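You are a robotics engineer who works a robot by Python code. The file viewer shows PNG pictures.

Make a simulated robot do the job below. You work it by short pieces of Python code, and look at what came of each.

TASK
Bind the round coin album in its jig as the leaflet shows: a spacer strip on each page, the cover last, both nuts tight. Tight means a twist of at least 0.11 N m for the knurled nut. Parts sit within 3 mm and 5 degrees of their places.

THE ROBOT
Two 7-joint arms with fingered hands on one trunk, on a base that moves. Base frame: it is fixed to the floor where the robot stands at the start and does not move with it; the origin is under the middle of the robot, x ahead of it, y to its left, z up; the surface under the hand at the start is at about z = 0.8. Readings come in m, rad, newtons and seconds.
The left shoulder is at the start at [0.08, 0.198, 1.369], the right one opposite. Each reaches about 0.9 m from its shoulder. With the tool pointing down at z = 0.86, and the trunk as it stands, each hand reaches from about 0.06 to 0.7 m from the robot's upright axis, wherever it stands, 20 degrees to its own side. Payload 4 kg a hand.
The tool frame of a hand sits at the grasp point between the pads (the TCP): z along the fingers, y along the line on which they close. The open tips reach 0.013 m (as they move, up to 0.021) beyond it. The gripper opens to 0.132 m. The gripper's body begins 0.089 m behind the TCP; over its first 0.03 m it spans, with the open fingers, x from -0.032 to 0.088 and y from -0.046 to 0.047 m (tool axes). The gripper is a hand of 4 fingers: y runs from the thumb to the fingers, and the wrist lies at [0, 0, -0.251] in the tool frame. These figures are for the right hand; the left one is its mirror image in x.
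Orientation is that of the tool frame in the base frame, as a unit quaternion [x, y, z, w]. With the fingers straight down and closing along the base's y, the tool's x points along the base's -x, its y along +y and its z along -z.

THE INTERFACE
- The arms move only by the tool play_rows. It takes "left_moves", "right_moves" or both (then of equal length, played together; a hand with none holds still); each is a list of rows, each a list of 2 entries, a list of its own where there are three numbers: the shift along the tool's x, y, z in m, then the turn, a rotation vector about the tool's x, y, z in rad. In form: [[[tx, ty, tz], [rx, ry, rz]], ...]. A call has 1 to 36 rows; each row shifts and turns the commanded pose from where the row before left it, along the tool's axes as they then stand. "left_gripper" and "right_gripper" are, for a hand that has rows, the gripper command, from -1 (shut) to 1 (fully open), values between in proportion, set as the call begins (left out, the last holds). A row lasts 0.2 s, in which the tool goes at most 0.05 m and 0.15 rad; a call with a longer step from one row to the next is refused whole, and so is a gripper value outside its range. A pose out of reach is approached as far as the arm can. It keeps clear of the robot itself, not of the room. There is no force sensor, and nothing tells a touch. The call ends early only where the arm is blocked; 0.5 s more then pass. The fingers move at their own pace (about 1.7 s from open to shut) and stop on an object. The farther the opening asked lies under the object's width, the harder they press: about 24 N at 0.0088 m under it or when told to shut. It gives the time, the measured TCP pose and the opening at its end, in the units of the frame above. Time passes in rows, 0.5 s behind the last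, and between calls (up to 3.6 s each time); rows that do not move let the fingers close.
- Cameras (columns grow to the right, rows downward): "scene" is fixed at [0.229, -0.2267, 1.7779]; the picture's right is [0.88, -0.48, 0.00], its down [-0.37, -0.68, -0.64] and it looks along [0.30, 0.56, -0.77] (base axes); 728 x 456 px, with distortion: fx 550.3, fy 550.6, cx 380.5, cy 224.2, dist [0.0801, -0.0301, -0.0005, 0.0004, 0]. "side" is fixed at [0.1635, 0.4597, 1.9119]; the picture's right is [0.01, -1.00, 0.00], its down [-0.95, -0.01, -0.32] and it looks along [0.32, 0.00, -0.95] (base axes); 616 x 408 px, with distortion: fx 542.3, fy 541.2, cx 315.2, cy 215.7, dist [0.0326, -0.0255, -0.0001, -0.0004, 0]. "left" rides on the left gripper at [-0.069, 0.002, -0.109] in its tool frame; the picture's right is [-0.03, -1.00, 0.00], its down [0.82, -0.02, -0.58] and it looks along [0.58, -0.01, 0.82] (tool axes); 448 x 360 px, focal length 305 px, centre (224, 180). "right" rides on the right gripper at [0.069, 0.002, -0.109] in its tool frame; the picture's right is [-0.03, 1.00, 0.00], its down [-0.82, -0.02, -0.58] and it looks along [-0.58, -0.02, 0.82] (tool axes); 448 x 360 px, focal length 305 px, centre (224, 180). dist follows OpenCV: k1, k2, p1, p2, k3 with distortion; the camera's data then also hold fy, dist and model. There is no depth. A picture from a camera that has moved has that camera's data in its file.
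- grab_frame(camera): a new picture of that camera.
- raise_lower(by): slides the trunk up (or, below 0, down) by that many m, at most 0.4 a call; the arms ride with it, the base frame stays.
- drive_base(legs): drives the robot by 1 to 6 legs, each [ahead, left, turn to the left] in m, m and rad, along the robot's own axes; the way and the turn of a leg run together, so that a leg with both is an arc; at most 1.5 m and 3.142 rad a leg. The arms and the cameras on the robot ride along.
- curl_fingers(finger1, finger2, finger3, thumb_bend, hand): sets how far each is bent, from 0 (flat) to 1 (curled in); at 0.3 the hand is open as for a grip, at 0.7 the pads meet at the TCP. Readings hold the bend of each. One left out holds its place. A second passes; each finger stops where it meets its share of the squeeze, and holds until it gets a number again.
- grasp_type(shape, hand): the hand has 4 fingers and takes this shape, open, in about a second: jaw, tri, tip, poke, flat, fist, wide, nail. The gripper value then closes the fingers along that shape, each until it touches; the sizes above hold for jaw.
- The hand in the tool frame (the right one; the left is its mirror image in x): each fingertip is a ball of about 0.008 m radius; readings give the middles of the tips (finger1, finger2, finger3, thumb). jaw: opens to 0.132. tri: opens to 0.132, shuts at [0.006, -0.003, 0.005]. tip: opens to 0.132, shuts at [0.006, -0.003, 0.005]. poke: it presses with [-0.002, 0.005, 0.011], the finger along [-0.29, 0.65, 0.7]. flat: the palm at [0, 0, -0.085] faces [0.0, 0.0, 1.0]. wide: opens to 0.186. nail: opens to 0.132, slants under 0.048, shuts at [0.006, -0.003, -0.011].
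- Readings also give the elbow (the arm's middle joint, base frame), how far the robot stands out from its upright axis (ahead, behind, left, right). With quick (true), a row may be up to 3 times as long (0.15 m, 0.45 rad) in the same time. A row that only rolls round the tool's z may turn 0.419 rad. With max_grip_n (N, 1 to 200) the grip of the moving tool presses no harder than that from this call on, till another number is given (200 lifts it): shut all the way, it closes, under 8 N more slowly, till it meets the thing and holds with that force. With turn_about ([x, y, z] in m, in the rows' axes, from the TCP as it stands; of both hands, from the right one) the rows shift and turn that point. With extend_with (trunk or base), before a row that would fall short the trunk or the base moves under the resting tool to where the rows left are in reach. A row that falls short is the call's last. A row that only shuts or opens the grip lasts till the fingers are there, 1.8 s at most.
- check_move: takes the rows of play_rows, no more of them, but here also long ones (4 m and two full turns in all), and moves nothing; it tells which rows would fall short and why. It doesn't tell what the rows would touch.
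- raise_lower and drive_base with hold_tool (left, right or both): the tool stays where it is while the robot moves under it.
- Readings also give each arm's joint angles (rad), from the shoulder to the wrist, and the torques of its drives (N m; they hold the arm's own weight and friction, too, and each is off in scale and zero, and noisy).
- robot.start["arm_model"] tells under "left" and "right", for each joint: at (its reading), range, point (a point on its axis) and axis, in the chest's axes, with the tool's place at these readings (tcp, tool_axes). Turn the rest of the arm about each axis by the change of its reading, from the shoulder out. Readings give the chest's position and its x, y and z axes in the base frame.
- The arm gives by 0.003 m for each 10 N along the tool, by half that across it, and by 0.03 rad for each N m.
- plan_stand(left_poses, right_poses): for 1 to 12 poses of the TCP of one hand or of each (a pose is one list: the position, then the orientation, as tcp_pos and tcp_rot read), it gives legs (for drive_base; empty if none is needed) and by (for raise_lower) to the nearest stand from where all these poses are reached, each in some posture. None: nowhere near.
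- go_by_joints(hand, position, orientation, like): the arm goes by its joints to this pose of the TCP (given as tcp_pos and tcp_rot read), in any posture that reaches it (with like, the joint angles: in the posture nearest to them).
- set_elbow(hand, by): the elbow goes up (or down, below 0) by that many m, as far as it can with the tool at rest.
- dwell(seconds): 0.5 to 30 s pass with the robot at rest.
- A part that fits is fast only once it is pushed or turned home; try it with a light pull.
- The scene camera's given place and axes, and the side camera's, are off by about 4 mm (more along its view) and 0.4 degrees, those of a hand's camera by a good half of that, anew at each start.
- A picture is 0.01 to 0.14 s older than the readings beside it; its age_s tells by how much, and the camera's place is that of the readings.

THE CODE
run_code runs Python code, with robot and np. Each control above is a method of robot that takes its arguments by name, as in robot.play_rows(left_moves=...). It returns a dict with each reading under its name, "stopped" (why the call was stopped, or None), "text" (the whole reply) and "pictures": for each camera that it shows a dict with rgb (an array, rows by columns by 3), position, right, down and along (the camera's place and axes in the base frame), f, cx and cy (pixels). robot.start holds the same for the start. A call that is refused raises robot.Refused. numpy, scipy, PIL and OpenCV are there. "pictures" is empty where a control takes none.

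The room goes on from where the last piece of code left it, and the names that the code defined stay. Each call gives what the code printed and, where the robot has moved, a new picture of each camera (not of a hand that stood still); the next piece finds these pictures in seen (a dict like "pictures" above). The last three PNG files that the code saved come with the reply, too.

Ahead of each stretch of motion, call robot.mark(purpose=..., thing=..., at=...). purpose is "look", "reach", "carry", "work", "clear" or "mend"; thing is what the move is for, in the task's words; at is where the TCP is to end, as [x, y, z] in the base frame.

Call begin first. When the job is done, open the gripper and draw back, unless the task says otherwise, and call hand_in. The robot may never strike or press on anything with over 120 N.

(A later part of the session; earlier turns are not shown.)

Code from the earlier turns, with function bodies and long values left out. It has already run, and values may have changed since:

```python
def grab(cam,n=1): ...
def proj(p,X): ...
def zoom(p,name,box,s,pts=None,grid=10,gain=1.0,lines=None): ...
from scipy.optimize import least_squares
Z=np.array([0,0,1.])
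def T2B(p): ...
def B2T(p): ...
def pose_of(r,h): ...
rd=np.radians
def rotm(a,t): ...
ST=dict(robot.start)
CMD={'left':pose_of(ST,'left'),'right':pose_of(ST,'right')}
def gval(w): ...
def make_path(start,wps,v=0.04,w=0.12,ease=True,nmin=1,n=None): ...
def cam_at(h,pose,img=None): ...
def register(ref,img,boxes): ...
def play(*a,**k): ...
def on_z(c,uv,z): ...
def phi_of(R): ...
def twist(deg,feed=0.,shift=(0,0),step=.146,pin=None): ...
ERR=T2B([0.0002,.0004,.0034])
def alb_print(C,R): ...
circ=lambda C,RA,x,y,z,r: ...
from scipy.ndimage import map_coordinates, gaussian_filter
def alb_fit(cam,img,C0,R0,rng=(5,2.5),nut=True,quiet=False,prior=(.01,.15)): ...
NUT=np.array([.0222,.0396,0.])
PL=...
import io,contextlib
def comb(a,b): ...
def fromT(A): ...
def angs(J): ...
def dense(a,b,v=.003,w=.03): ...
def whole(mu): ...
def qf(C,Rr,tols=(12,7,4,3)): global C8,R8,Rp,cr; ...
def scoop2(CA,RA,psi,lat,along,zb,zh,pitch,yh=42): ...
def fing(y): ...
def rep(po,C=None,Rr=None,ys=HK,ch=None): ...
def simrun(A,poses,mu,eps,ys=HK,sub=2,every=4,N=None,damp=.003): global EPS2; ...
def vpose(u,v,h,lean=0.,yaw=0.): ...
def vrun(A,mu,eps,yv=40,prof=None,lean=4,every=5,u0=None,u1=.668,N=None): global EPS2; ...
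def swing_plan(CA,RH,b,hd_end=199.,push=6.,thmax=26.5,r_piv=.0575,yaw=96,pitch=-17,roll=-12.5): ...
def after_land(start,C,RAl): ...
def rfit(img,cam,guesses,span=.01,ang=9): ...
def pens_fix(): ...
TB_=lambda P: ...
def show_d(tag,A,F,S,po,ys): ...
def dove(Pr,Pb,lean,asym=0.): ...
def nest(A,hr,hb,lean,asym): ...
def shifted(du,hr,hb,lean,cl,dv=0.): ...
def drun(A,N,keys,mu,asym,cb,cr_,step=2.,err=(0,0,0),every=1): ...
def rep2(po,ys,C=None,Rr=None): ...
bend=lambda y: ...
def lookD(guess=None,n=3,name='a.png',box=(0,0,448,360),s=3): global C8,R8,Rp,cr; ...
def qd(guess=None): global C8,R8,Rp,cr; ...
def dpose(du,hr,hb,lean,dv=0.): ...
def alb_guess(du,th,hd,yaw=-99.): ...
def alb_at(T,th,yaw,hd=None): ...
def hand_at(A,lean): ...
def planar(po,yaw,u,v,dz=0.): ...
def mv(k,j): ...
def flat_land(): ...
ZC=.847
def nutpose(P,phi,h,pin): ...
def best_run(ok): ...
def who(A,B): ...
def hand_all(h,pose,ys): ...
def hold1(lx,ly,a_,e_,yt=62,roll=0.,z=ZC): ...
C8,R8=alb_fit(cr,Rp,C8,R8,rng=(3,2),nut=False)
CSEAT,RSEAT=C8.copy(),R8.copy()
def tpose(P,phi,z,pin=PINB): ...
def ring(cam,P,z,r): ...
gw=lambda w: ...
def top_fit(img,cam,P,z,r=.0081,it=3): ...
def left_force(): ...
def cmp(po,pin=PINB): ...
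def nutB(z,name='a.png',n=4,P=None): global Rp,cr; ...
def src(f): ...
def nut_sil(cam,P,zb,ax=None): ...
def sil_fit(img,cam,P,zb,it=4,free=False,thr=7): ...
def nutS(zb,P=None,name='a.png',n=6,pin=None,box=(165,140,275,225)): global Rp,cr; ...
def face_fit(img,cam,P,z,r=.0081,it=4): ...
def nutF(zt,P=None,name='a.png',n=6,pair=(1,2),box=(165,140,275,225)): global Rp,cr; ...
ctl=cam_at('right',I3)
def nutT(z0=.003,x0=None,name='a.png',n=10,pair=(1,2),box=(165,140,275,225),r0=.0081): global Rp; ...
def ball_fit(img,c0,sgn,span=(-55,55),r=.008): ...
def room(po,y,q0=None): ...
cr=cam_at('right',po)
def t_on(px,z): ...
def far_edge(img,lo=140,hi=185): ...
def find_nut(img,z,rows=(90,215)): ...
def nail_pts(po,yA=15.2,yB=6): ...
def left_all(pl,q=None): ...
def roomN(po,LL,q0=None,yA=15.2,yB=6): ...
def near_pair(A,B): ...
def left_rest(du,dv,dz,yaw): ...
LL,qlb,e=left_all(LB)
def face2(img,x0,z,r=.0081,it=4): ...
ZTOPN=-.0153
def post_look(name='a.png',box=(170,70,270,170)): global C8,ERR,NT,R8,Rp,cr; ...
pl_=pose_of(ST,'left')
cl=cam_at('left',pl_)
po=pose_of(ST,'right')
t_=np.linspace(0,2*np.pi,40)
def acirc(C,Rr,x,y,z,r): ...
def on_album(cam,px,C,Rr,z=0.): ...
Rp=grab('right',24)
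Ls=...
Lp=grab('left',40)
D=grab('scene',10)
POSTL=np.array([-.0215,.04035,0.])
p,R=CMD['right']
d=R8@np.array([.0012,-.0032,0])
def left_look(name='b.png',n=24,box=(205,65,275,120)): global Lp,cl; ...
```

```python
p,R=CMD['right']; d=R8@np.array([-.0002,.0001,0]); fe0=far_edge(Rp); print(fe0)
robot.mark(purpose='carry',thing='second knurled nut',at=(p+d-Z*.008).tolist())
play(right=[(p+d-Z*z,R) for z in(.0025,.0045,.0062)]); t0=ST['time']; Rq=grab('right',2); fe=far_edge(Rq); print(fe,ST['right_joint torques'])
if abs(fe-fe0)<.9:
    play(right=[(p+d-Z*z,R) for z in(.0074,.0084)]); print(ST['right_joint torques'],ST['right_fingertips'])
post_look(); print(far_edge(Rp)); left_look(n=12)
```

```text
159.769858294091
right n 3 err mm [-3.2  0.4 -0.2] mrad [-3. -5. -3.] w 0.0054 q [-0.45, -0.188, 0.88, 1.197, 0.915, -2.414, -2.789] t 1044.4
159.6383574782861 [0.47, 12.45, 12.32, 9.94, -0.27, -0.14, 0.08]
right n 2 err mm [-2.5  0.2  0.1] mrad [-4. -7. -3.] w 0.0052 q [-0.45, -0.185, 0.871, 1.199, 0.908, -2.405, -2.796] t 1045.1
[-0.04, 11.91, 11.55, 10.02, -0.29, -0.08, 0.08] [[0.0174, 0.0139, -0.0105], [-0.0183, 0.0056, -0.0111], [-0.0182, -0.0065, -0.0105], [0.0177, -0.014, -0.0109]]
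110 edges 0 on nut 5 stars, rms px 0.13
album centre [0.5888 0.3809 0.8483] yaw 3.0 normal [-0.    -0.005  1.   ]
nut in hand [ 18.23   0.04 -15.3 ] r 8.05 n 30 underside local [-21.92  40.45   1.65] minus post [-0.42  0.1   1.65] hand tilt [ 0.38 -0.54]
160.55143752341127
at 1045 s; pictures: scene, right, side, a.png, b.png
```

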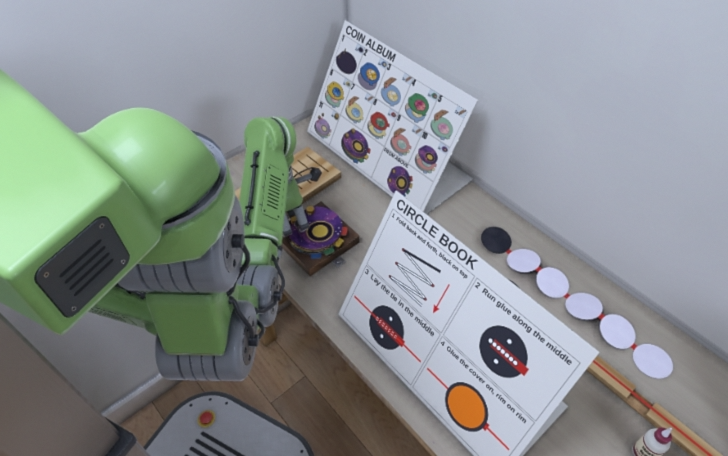

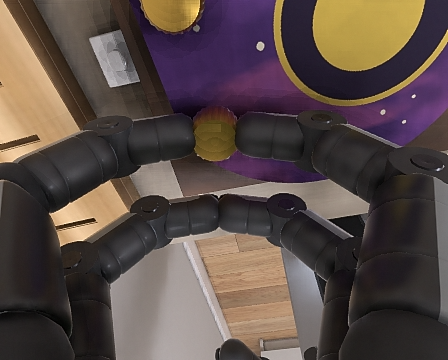

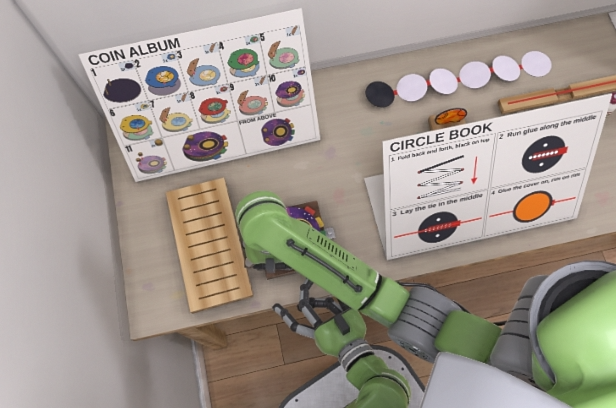

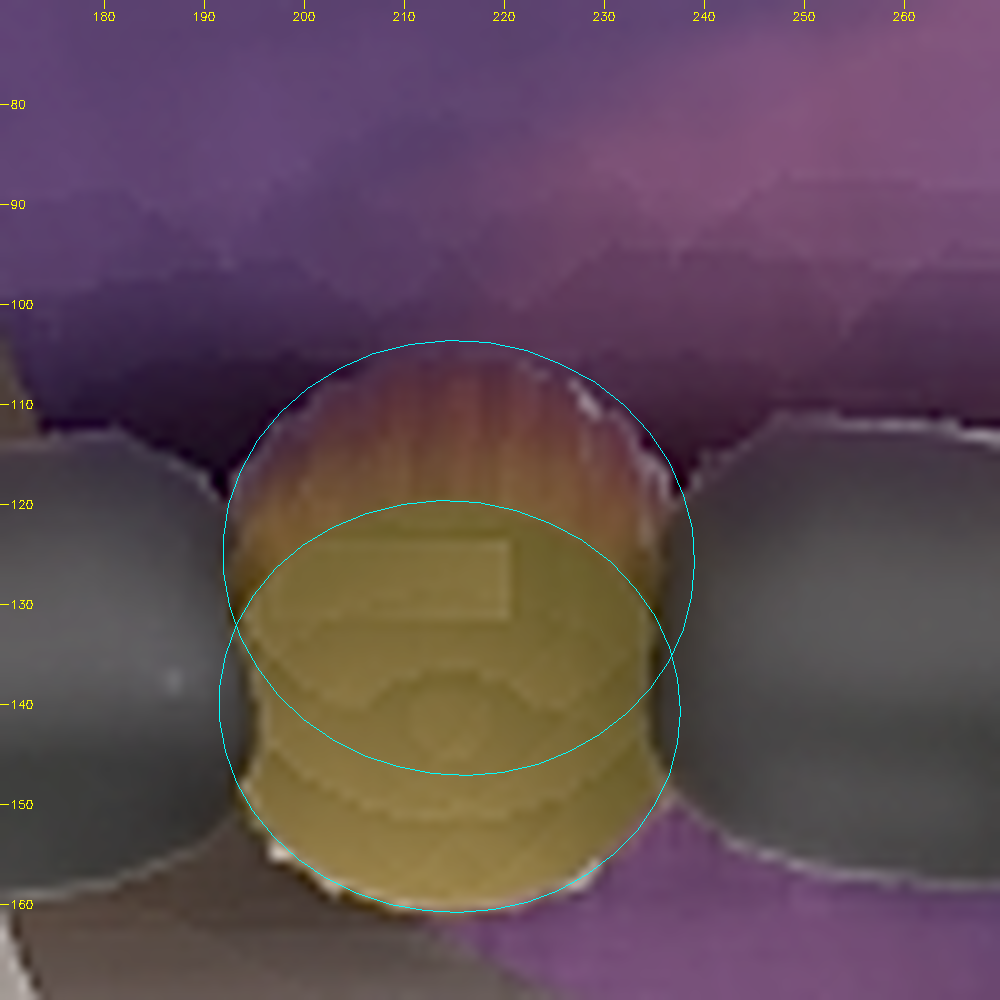

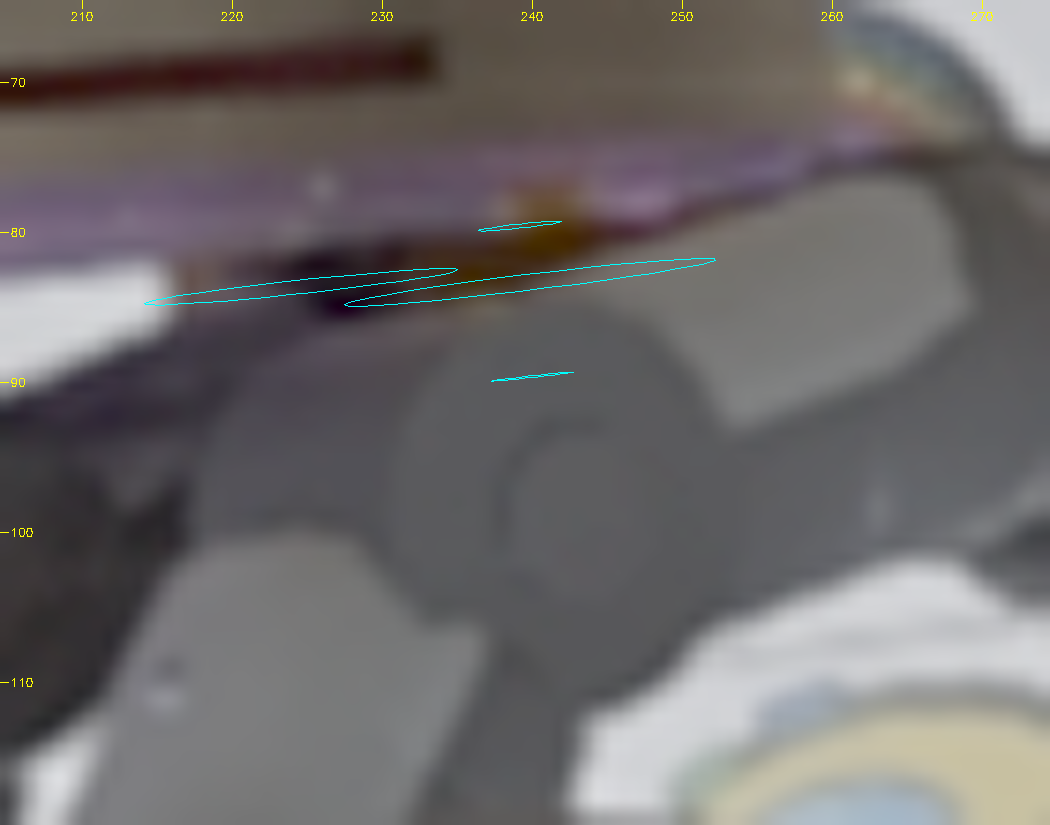

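```python
Ln0=grab('left',24)
pinN=np.array([.0184,.0001,-.012])
robot.mark(purpose='work',thing='second knurled nut',at=CMD['right'][0].tolist())
pa=twist(46,.0008,pin=pinN); print(roomN(pa[-1],LL,yA=14)[0])
play(right=pa); t0=ST['time']; print(ST['right_joint torques'],ST['right_fingertips'])
post_look(); print(far_edge(Rp)); left_look(n=12)
```

```text
cover 1.5 farnut 0.8 jig 25 rack 38 leaflet 202 circle 155 left 30 ik 0.0001 q7 -2.06
right n 6 err mm [-3.3  0.1  0.3] mrad [ -7. -13.  -5.] w 0.0053 q [-0.459, -0.178, 0.972, 1.038, 0.838, -2.313, -2.047] t 1046.7
[0.24, 11.68, 13.05, 9.76, -0.28, -0.19, -0.01] [[0.0174, 0.0139, -0.0105], [-0.0183, 0.0056, -0.0111], [-0.0182, -0.0065, -0.0105], [0.018, -0.0127, -0.011]]
38 edges 0 on nut 6 stars, rms px 0.14
album centre [0.5876 0.3808 0.8494] yaw 2.9 normal [-0.02   0.012  1.   ]
nut in hand [ 17.73   0.37 -15.3 ] r 8.15 n 30 underside local [-22.06  40.81   1.2 ] minus post [-0.56  0.46  1.2 ] hand tilt [-0.4   0.35]
162.0365349124146
at 1047 s; pictures: scene, right, side, a.png, b.png
```

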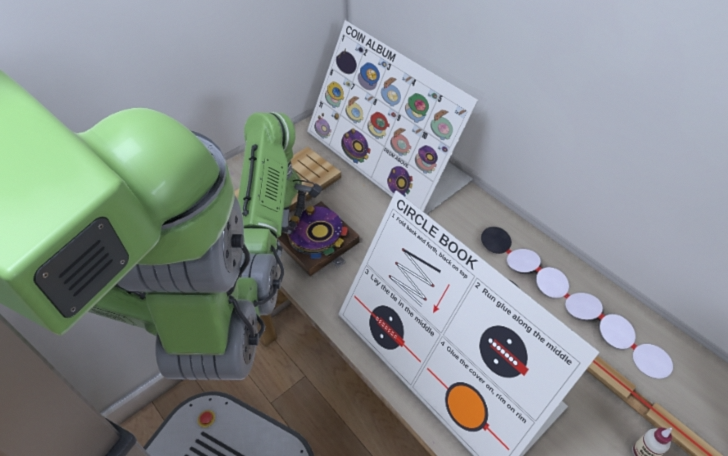

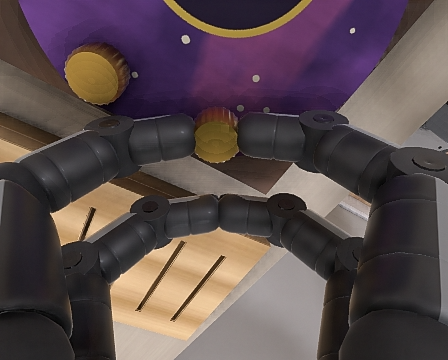

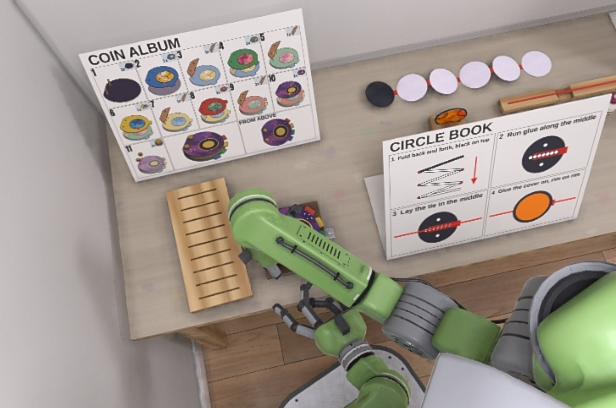

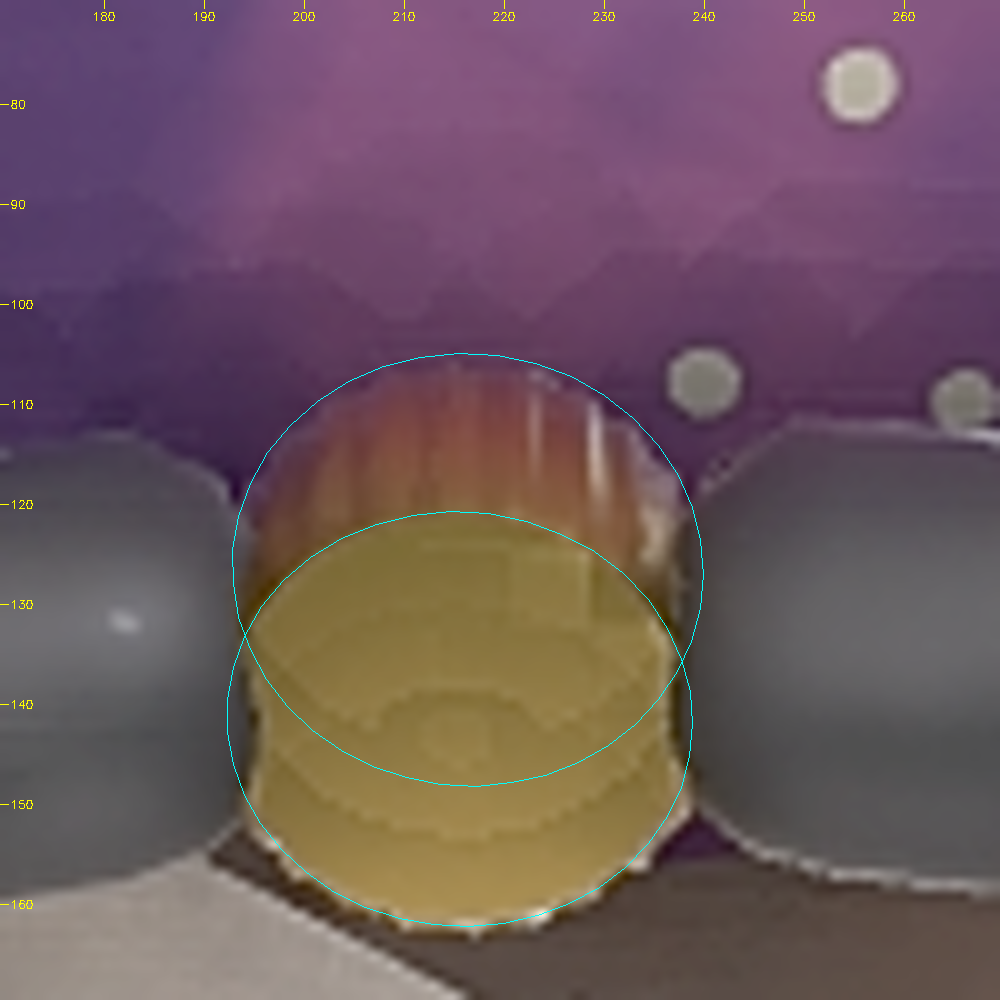

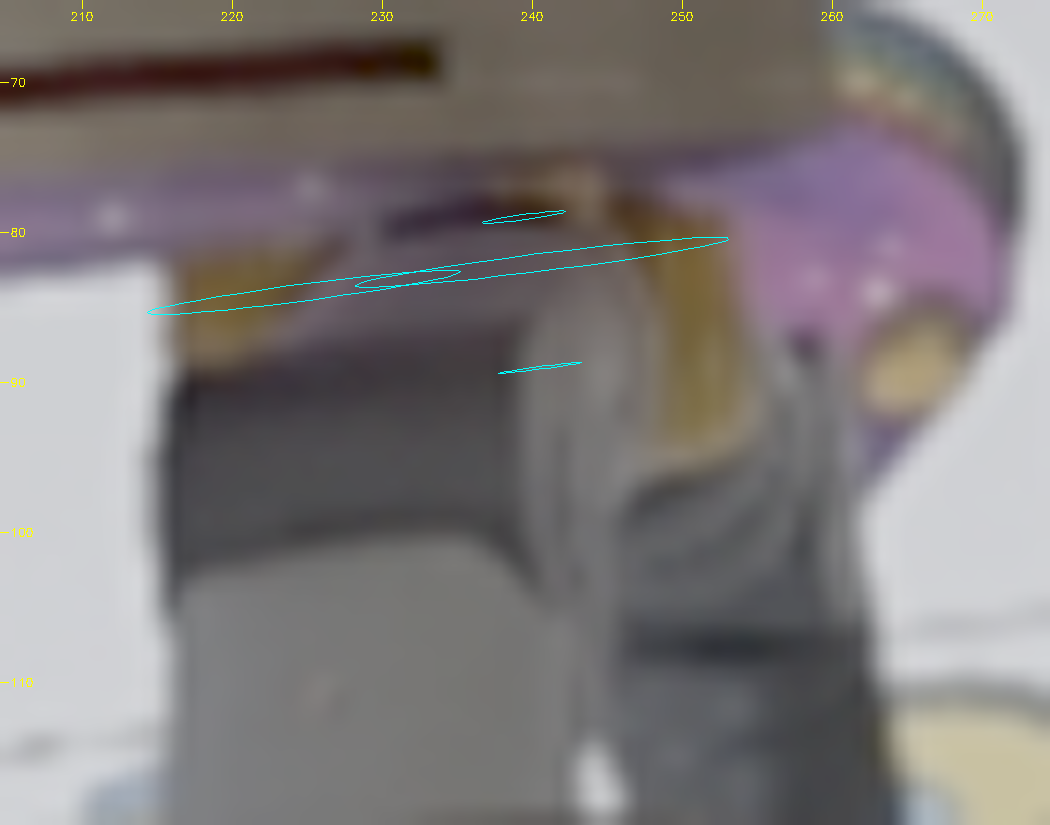

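```python
PINB_N=np.array([-.0183,0,-.011]); PINA_N=np.array([.0183,0,-.011])
CSEAT,RSEAT=T2B([.5885,.3809,ZC]),rotm(Z,rd(3.0))@np.array([T2B([1,0,0]),T2B([0,1,0]),Z]).T
PN=CSEAT+RSEAT@POSTL; PF=CSEAT+RSEAT@NUT; print(np.round(B2T(PN),4),np.round(B2T(PF),4))
q=None
for phi in(68,64,60,30,0,-30,-54,-58,-62):
    s,q=roomN(tpose(PN,phi,ZC+.0103,PINB_N),LL,q,yA=21.5,yB=21.5); print(phi,s)
now=pose_of(ST,'right'); print('phi',phi_of(now[1]),'pinch local',np.round(R8.T@(now[0]+now[1]@PINA_N-C8)*1e3,2),'cmd',np.round(B2T(CMD['right'][0]+CMD['right'][1]@PINA_N),4))
```

```text
[0.5649 0.4201 0.847 ] [0.6086 0.4216 0.847 ]
68 cover 2.1 farnut -0.4 jig 25 rack 59 leaflet 195 circle 125 left 17 ik 0.0001 q7 -1.21
64 cover 2.1 farnut 2.1 jig 25 rack 57 leaflet 196 circle 129 left 19 ik 0.0000 q7 -1.14
60 cover 2.1 farnut 4.7 jig 25 rack 55 leaflet 197 circle 134 left 22 ik 0.0000 q7 -1.07
30 cover 2.1 farnut 20.6 jig 25 rack 43 leaflet 211 circle 146 left 32 ik 0.0001 q7 -0.55
0 cover 2.1 farnut 30.0 jig 25 rack 39 leaflet 229 circle 157 left 26 ik 0.0002 q7 -0.04
-30 cover 2.1 farnut 18.9 jig 25 rack 33 leaflet 212 circle 164 left 12 ik 0.0002 q7 0.47
-54 cover 2.1 farnut 5.9 jig 25 rack 34 leaflet 200 circle 173 left 24 ik 0.0001 q7 0.86
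-58 cover 2.1 farnut 3.4 jig 25 rack 34 leaflet 199 circle 173 left 23 ik 0.0000 q7 0.93
-62 cover 2.1 farnut 0.8 jig 25 rack 35 leaflet 197 circle 173 left 22 ik 0.0000 q7 1.00
phi 121.69233095718602 pinch local [-21.42  40.44   8.89] cmd [0.5675 0.4201 0.8568]
at 1047 s; pictures: none, as the robot has not moved
```

```python
p,R=CMD['right']; AX=(p+R@np.array([.0179,.0003,-.011])); AX[2]=0   # the nut's axis, in commanded terms
def cpose(phi,zc,pin,ax=None): return tpose(AX if ax is None else ax,phi,zc,pin)
G=cpose(62,.8584,PINB_N)
up=[(p,R),(p+Z*.006,R),(p+Z*.0175,R)]
pr=up+make_path(up[-1],[(G[0]+Z*.0175,G[1])],v=.012,w=.146,ease=False)+[(G[0]+Z*.009,G[1]),(G[0]+Z*.003,G[1]),G]
q=None
for po in pr[1::2]+[pr[-1]]:
    s,q=roomN(po,LL,q,yA=21.5,yB=21.5); a,r=nail_pts(po,21.5,21.5); P=a-PN; print(s,'near nut %.1f'%((comb(np.hypot(P[:,0],P[:,1])-.009,P[:,2]-.0145)-r).min()*1e3))
robot.mark(purpose='reach',thing='second knurled nut',at=G[0].tolist())
play(right=pr[:1],rg=gval(.0275),max_grip_n=20); print(ST['right_fingertips'])
play(right=pr[1:-2]); Rp=grab('right',6); zoom(Rp,'a.png',(0,0,448,360),2.4,grid=20,gain=1.4); Ln1=grab('left',24); zoom(Ln1,'b.png',(205,65,275,120),15,grid=10,gain=2.0)
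```

```text
cover 7.6 farnut 4.3 jig 31 rack 39 leaflet 199 circle 155 left 24 ik 0.0002 q7 -2.05 near nut 1.4
cover 19.3 farnut 10.7 jig 42 rack 53 leaflet 204 circle 146 left 20 ik 0.0000 q7 -1.90 near nut 8.9
cover 19.7 farnut 11.8 jig 43 rack 61 leaflet 205 circle 134 left 14 ik 0.0001 q7 -1.66 near nut 9.1
cover 20.1 farnut 12.2 jig 43 rack 68 leaflet 206 circle 129 left 14 ik 0.0001 q7 -1.43 near nut 9.3
cover 20.5 farnut 11.9 jig 43 rack 69 leaflet 204 circle 131 left 19 ik 0.0001 q7 -1.19 near nut 9.6
cover 12.2 farnut 7.6 jig 35 rack 62 leaflet 200 circle 133 left 22 ik 0.0002 q7 -1.09 near nut 3.5
cover 3.2 farnut 2.6 jig 26 rack 56 leaflet 195 circle 131 left 22 ik 0.0001 q7 -1.11 near nut 1.5
cover 3.2 farnut 2.6 jig 26 rack 56 leaflet 195 circle 131 left 22 ik 0.0001 q7 -1.11 near nut 1.5
right n 1 err mm [-2.3 -0.5  0.1] mrad [ -3. -10.   1.] w 0.0271 q [-0.457, -0.18, 0.97, 1.044, 0.838, -2.311, -2.054] t 1048.1
[[0.0176, 0.0221, -0.0105], [-0.0174, 0.0217, -0.0114], [-0.0184, -0.0205, -0.011], [0.0181, -0.0215, -0.0116]]
right n 11 err mm [-2.   0.2 -0.5] mrad [ -4. -11.   1.] w 0.0272 q [-0.401, -0.339, 1.171, 0.993, 0.826, -2.292, -1.077] t 1050.7
at 1051 s; pictures: scene, right, side, a.png, b.png
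```

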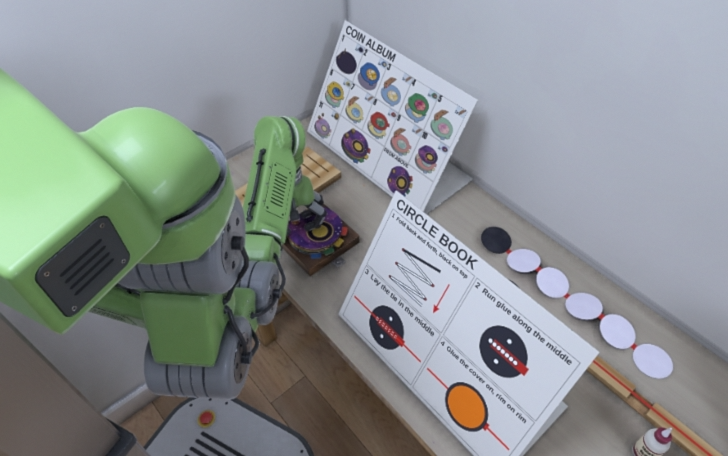

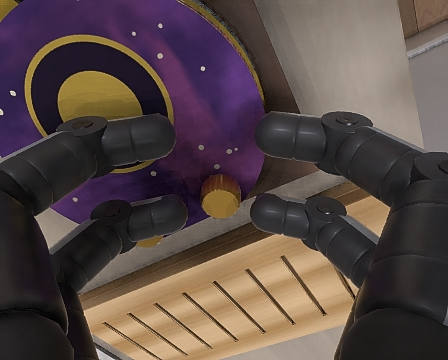

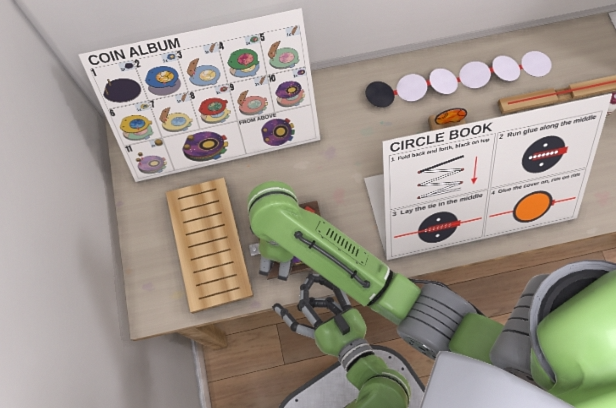

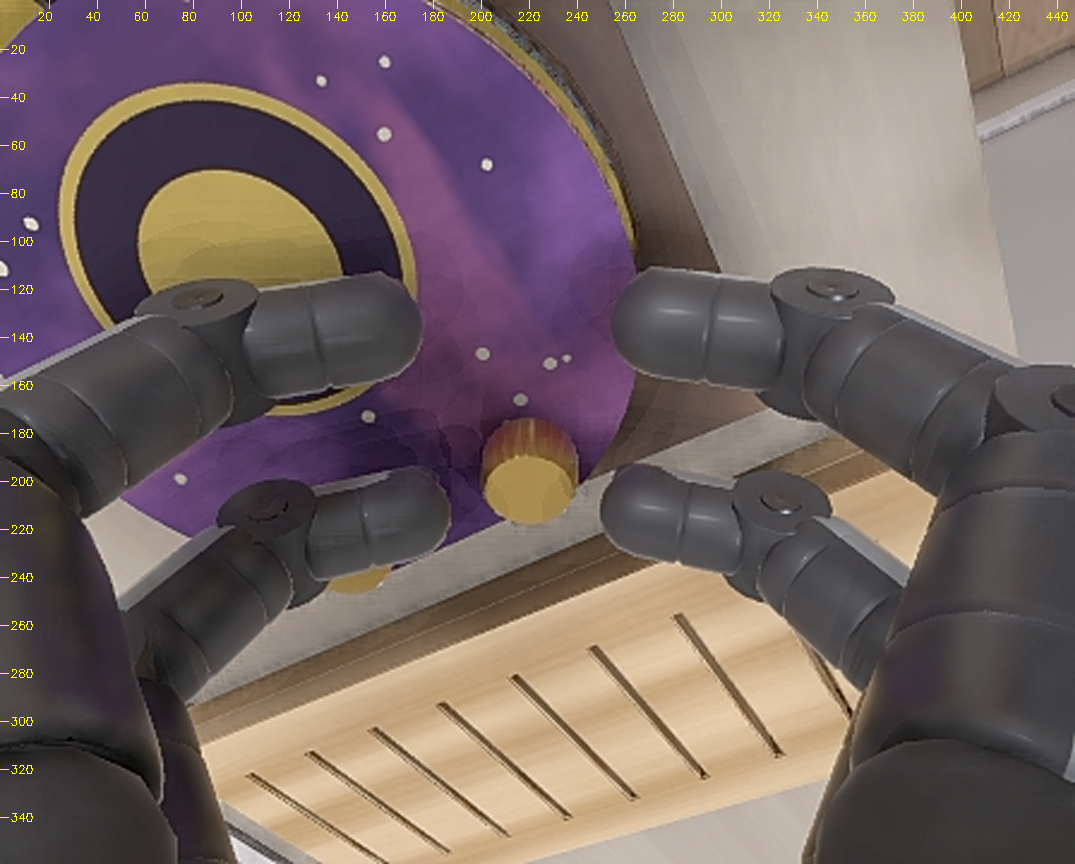

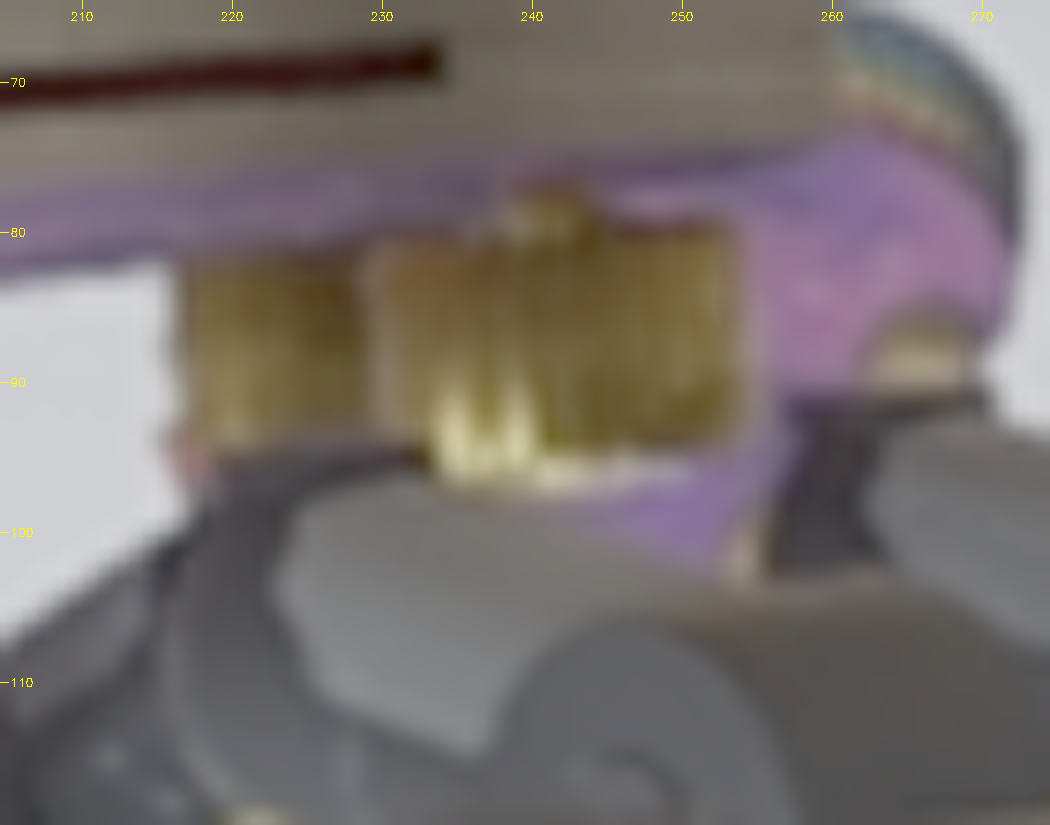

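```python
def look(pin=None,post=None,zt=.0143,name='a.png',box=(165,160,275,250),n=6,face=True):
    "album by its stars; the pinch and the nut's top in the album's axes"
    global Rp,cr,C8,R8,PL,NL,OFFN
    pin=PINB_N if pin is None else pin; post=POSTL if post is None else post
    Rp=grab('right',n); po=pose_of(ST,'right'); cr=cam_at('right',po)
    with contextlib.redirect_stdout(io.StringIO()) as f:
        ns,C,Rr=rfit(Rp,cr,[(CSEAT,RSEAT)],span=.004,ang=3); C8,R8=alb_fit(cr,Rp,C,Rr,rng=(4,2),nut=False,prior=(.003,.006))
    PL=R8.T@(po[0]+po[1]@pin-C8); top=C8+R8@(post+[0,0,zt]); Ls=[proj(cr,acirc(C8,R8,post[0],post[1],zt,.0081))]
    OFFN=po[1].T@(np.r_[top[:2],0]-np.r_[(po[0]+po[1]@pin)[:2],0])*1e3
    s='t %.1f phi %.0f stars %d | album %s yaw %.1f | pinch-post %s | post from pinch (tool) %s'%(ST['time'],phi_of(po[1]),ns,np.round(B2T(C8),4),np.degrees(np.arctan2(*B2T(R8[:,0])[1::-1])),np.round((PL-post)*1e3,2),np.round(OFFN[:2],2))
    if face:
        x,r_,ne=face_fit(Rp,cr,top,top[2]); NL=R8.T@(x-C8); s+=' | face-post %s r %.2f n %d'%(np.round((NL-post)[:2]*1e3,2),r_*1e3,ne)
    print(s); zoom(Rp,name,box,9,grid=10,gain=1.4,lines=Ls)
look()
print('cmd pinch',np.round(B2T(CMD['right'][0]+CMD['right'][1]@PINB_N),4))
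```

```text
t 1050.7 phi 62 stars 10 | album [0.5883 0.3813 0.8482] yaw 2.8 | pinch-post [ 0.13 -0.08 18.8 ] | post from pinch (tool) [0.01 0.15] | face-post [-0.77 -0.27] r 8.04 n 48
cmd pinch [0.5671 0.4202 0.8674]
at 1051 s; pictures: a.png
```

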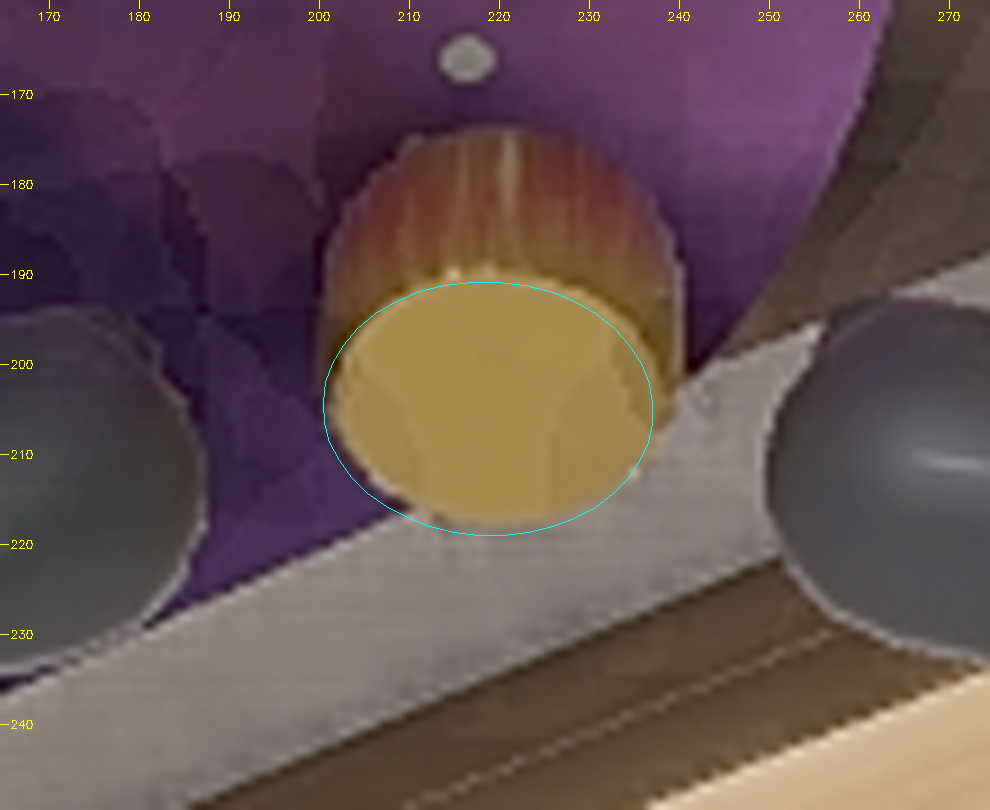

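```python
POSTL=np.array([-.02215,.04025,0.]); PN=CSEAT+RSEAT@POSTL
p,R=CMD['right']; d=R8@np.r_[(POSTL-PL)[:2],0]; dz=PL[2]-.0102
play(right=[(p+d*.6-Z*dz*.45,R),(p+d-Z*dz*.85,R),(p+d-Z*dz,R)]); look(zt=.0142); print(ST['right_joint torques'])
```

```text
right n 3 err mm [-2.3  0.3 -0.7] mrad [-3. -8. -1.] w 0.0272 q [-0.405, -0.335, 1.147, 0.995, 0.808, -2.264, -1.091] t 1051.5
t 1051.5 phi 62 stars 9 | album [0.5887 0.3812 0.848 ] yaw 2.8 | pinch-post [-0.75  0.27 10.1 ] | post from pinch (tool) [-0.16 -0.78] | face-post [-0.11 -0.07] r 8.02 n 48
[-0.3, 11.14, 13.35, 10.31, -0.19, -0.1, 0.0]
at 1052 s; pictures: scene, right, side, a.png
```

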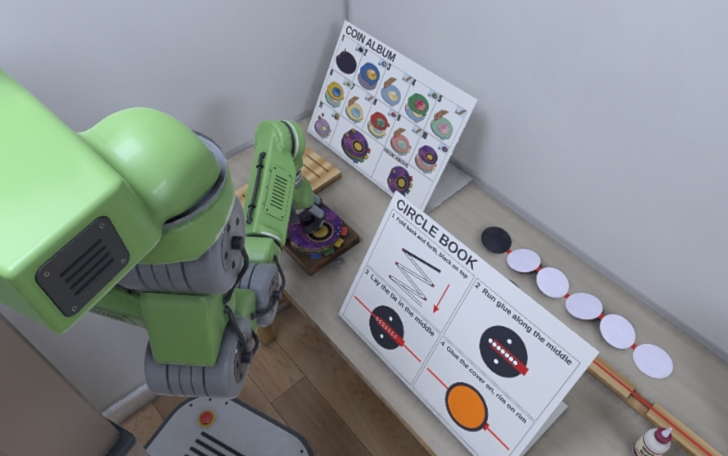

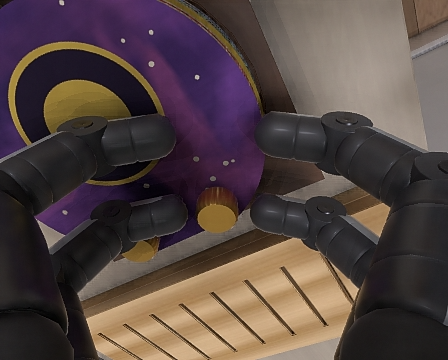

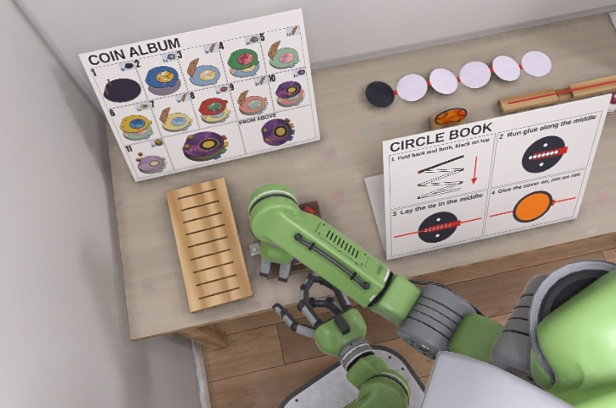

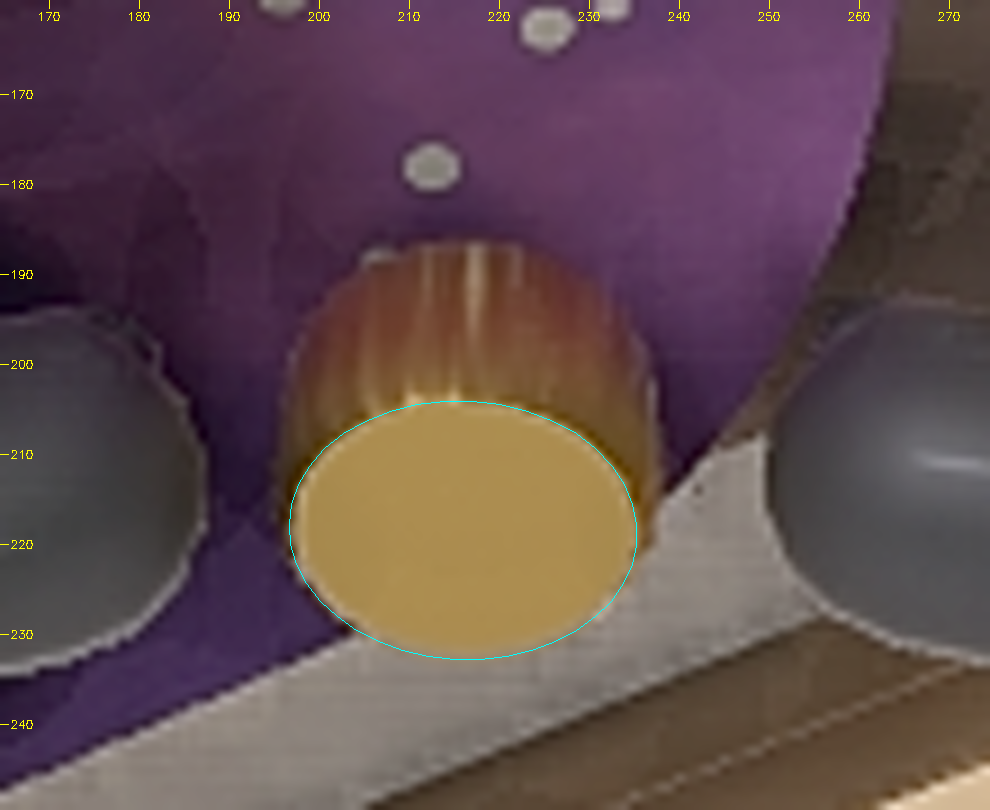

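```python
def nutpx(img=None):
    "near edge row and middle column of the nut's top face between the far pair"
    A=(img or Rp)['avg']; Y=(A[...,0]+A[...,1]-2*A[...,2])[:,212:222].mean(1); g=np.gradient(Y); i=222+np.argmin(g[222:245]); w=np.clip(-g[i-2:i+3],0,None); return round(float((w*np.arange(i-2,i+3)).sum()/w.sum()),1)
pinS=PINB_N+np.r_[OFFN[:2]*1e-3,0]; print(nutpx())
robot.mark(purpose='work',thing='second knurled nut',at=CMD['right'][0].tolist())
play(right=[CMD['right']]*4,rg=-1,max_grip_n=6); print(ST['right_fingertips']); look(zt=.0142,face=False,name='b.png'); fe=nutpx(); print(fe)
if abs(fe-232)<2.5:
    play(right=twist(60,.0003,pin=pinS)); print(ST['right_fingertips'],ST['right_joint torques']); look(zt=.0141,face=False); print(nutpx())
```

```text
232.2
right n 4 err mm [-2.1  0.1 -1.1] mrad [-5. -9.  1.] w 0.0041 q [-0.403, -0.335, 1.145, 0.997, 0.806, -2.262, -1.094] t 1054.5
[[0.0173, 0.0039, -0.0111], [-0.0182, 0.014, -0.0111], [-0.0173, -0.0152, -0.0104], [0.0186, -0.0088, -0.0115]]
t 1054.5 phi 62 stars 5 | album [0.5889 0.3813 0.848 ] yaw 2.8 | pinch-post [-0.66 -0.14  9.73] | post from pinch (tool) [-0.46 -0.49]
233.3
right n 8 err mm [-3.4  1.2 -0.4] mrad [-7. -7. -0.] w 0.0037 q [-0.447, -0.37, 1.3, 0.812, 0.744, -2.161, -0.063] t 1056.7
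[[0.0173, 0.0039, -0.0111], [-0.0182, 0.014, -0.0111], [-0.0173, -0.0152, -0.0104], [0.0186, -0.0088, -0.0115]] [0.37, 11.71, 13.76, 10.47, -0.29, -0.15, 0.19]
t 1056.7 phi 2 stars 6 | album [0.5871 0.3819 0.8481] yaw 1.8 | pinch-post [-0.32  0.54  9.96] | post from pinch (tool) [-0.35 -0.54]
232.1
at 1057 s; pictures: scene, right, side, b.png, a.png
```

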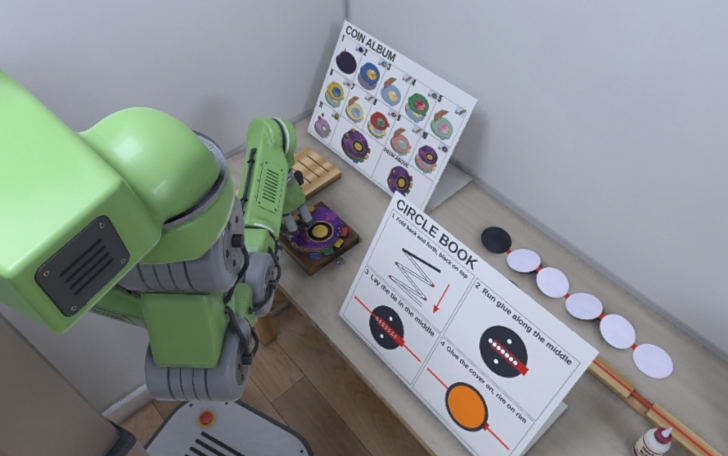

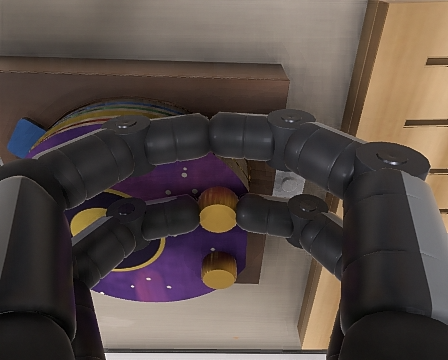

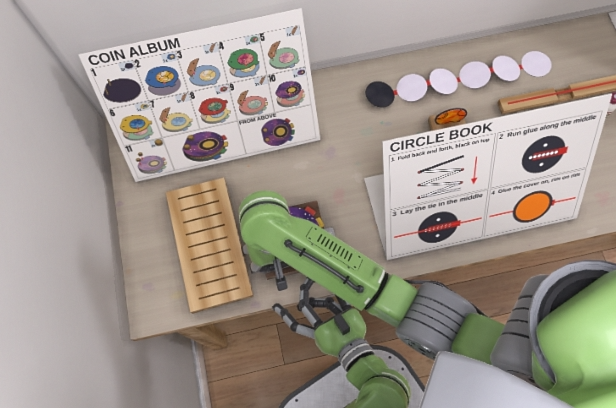

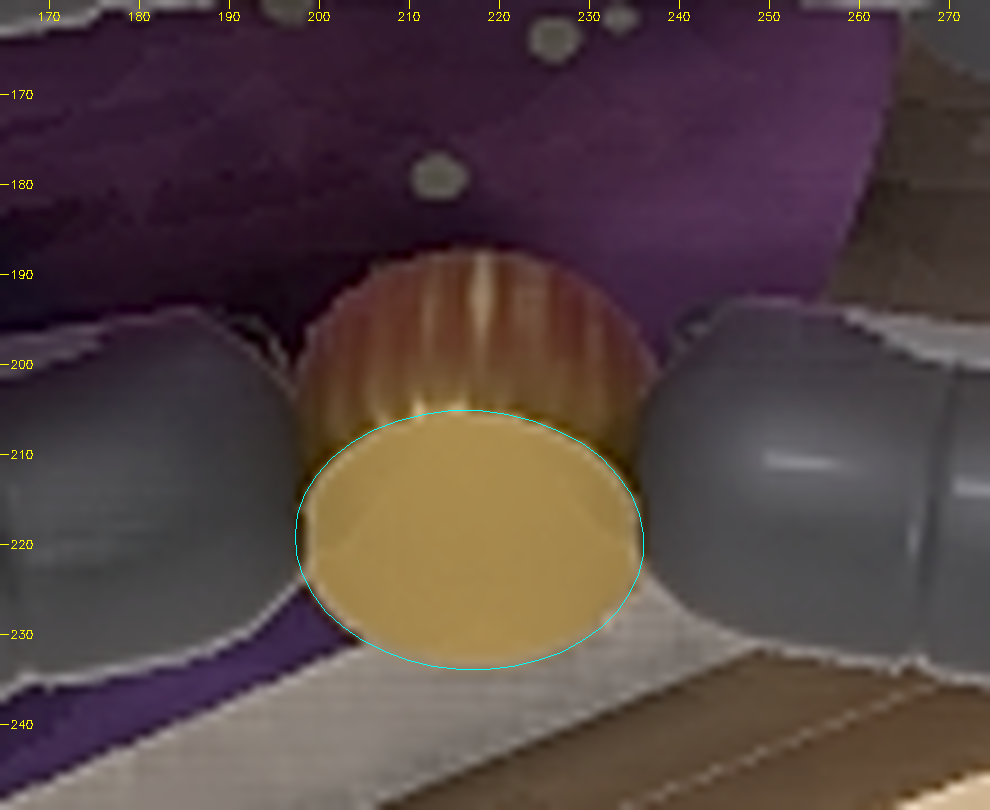

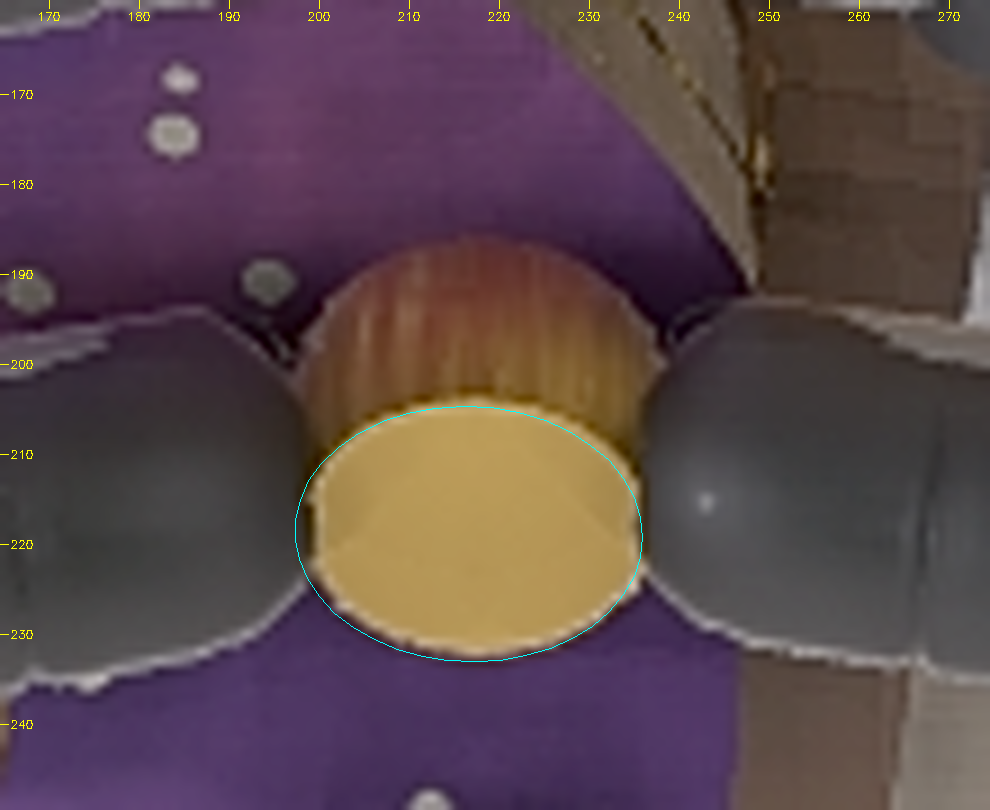

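```python
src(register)
LBOX=[(45,5,75,45),(72,55,125,88),(222,38,262,70)]
def alb_moved(n=8,ref=None):
    global Lp
    Lp=grab('left',n); o=register(Ln1 if ref is None else ref,Lp,LBOX); print('left view px: jig',np.round(o[0,:2],2),'tabs',np.round(o[1,:2],2),'spine',np.round(o[2,:2],2)); return o
alb_moved()
play(right=twist(60,.0001,pin=pinS,shift=(.0003,-.0002))); print(ST['right_fingertips'],ST['right_joint torques']); look(zt=.014,face=False); print(nutpx()); alb_moved()
zoom(Lp,'b.png',(40,0,300,130),4.4,grid=20,gain=2.0)
```

```text
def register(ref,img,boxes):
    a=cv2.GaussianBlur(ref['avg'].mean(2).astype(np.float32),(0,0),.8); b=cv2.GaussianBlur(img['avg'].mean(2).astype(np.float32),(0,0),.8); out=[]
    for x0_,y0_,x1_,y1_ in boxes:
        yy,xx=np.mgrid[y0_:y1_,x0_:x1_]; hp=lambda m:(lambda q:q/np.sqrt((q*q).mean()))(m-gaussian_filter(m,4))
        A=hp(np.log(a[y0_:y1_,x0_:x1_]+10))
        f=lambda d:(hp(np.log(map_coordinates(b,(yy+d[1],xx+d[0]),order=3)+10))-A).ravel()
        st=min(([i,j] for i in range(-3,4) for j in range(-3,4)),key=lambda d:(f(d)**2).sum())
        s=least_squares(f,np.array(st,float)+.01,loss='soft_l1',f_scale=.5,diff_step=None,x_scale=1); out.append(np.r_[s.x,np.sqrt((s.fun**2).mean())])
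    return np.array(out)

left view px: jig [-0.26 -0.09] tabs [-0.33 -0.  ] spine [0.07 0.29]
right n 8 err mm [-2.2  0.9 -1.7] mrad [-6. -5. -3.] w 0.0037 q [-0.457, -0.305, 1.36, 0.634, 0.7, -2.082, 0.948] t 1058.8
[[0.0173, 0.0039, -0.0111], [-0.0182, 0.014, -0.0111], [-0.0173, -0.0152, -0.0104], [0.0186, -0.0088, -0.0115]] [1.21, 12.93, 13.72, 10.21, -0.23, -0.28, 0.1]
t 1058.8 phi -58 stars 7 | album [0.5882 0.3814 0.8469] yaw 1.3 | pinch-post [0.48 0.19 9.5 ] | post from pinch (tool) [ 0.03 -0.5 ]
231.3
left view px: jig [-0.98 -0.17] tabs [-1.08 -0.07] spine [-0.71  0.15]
at 1059 s; pictures: scene, right, side, a.png, b.png
```

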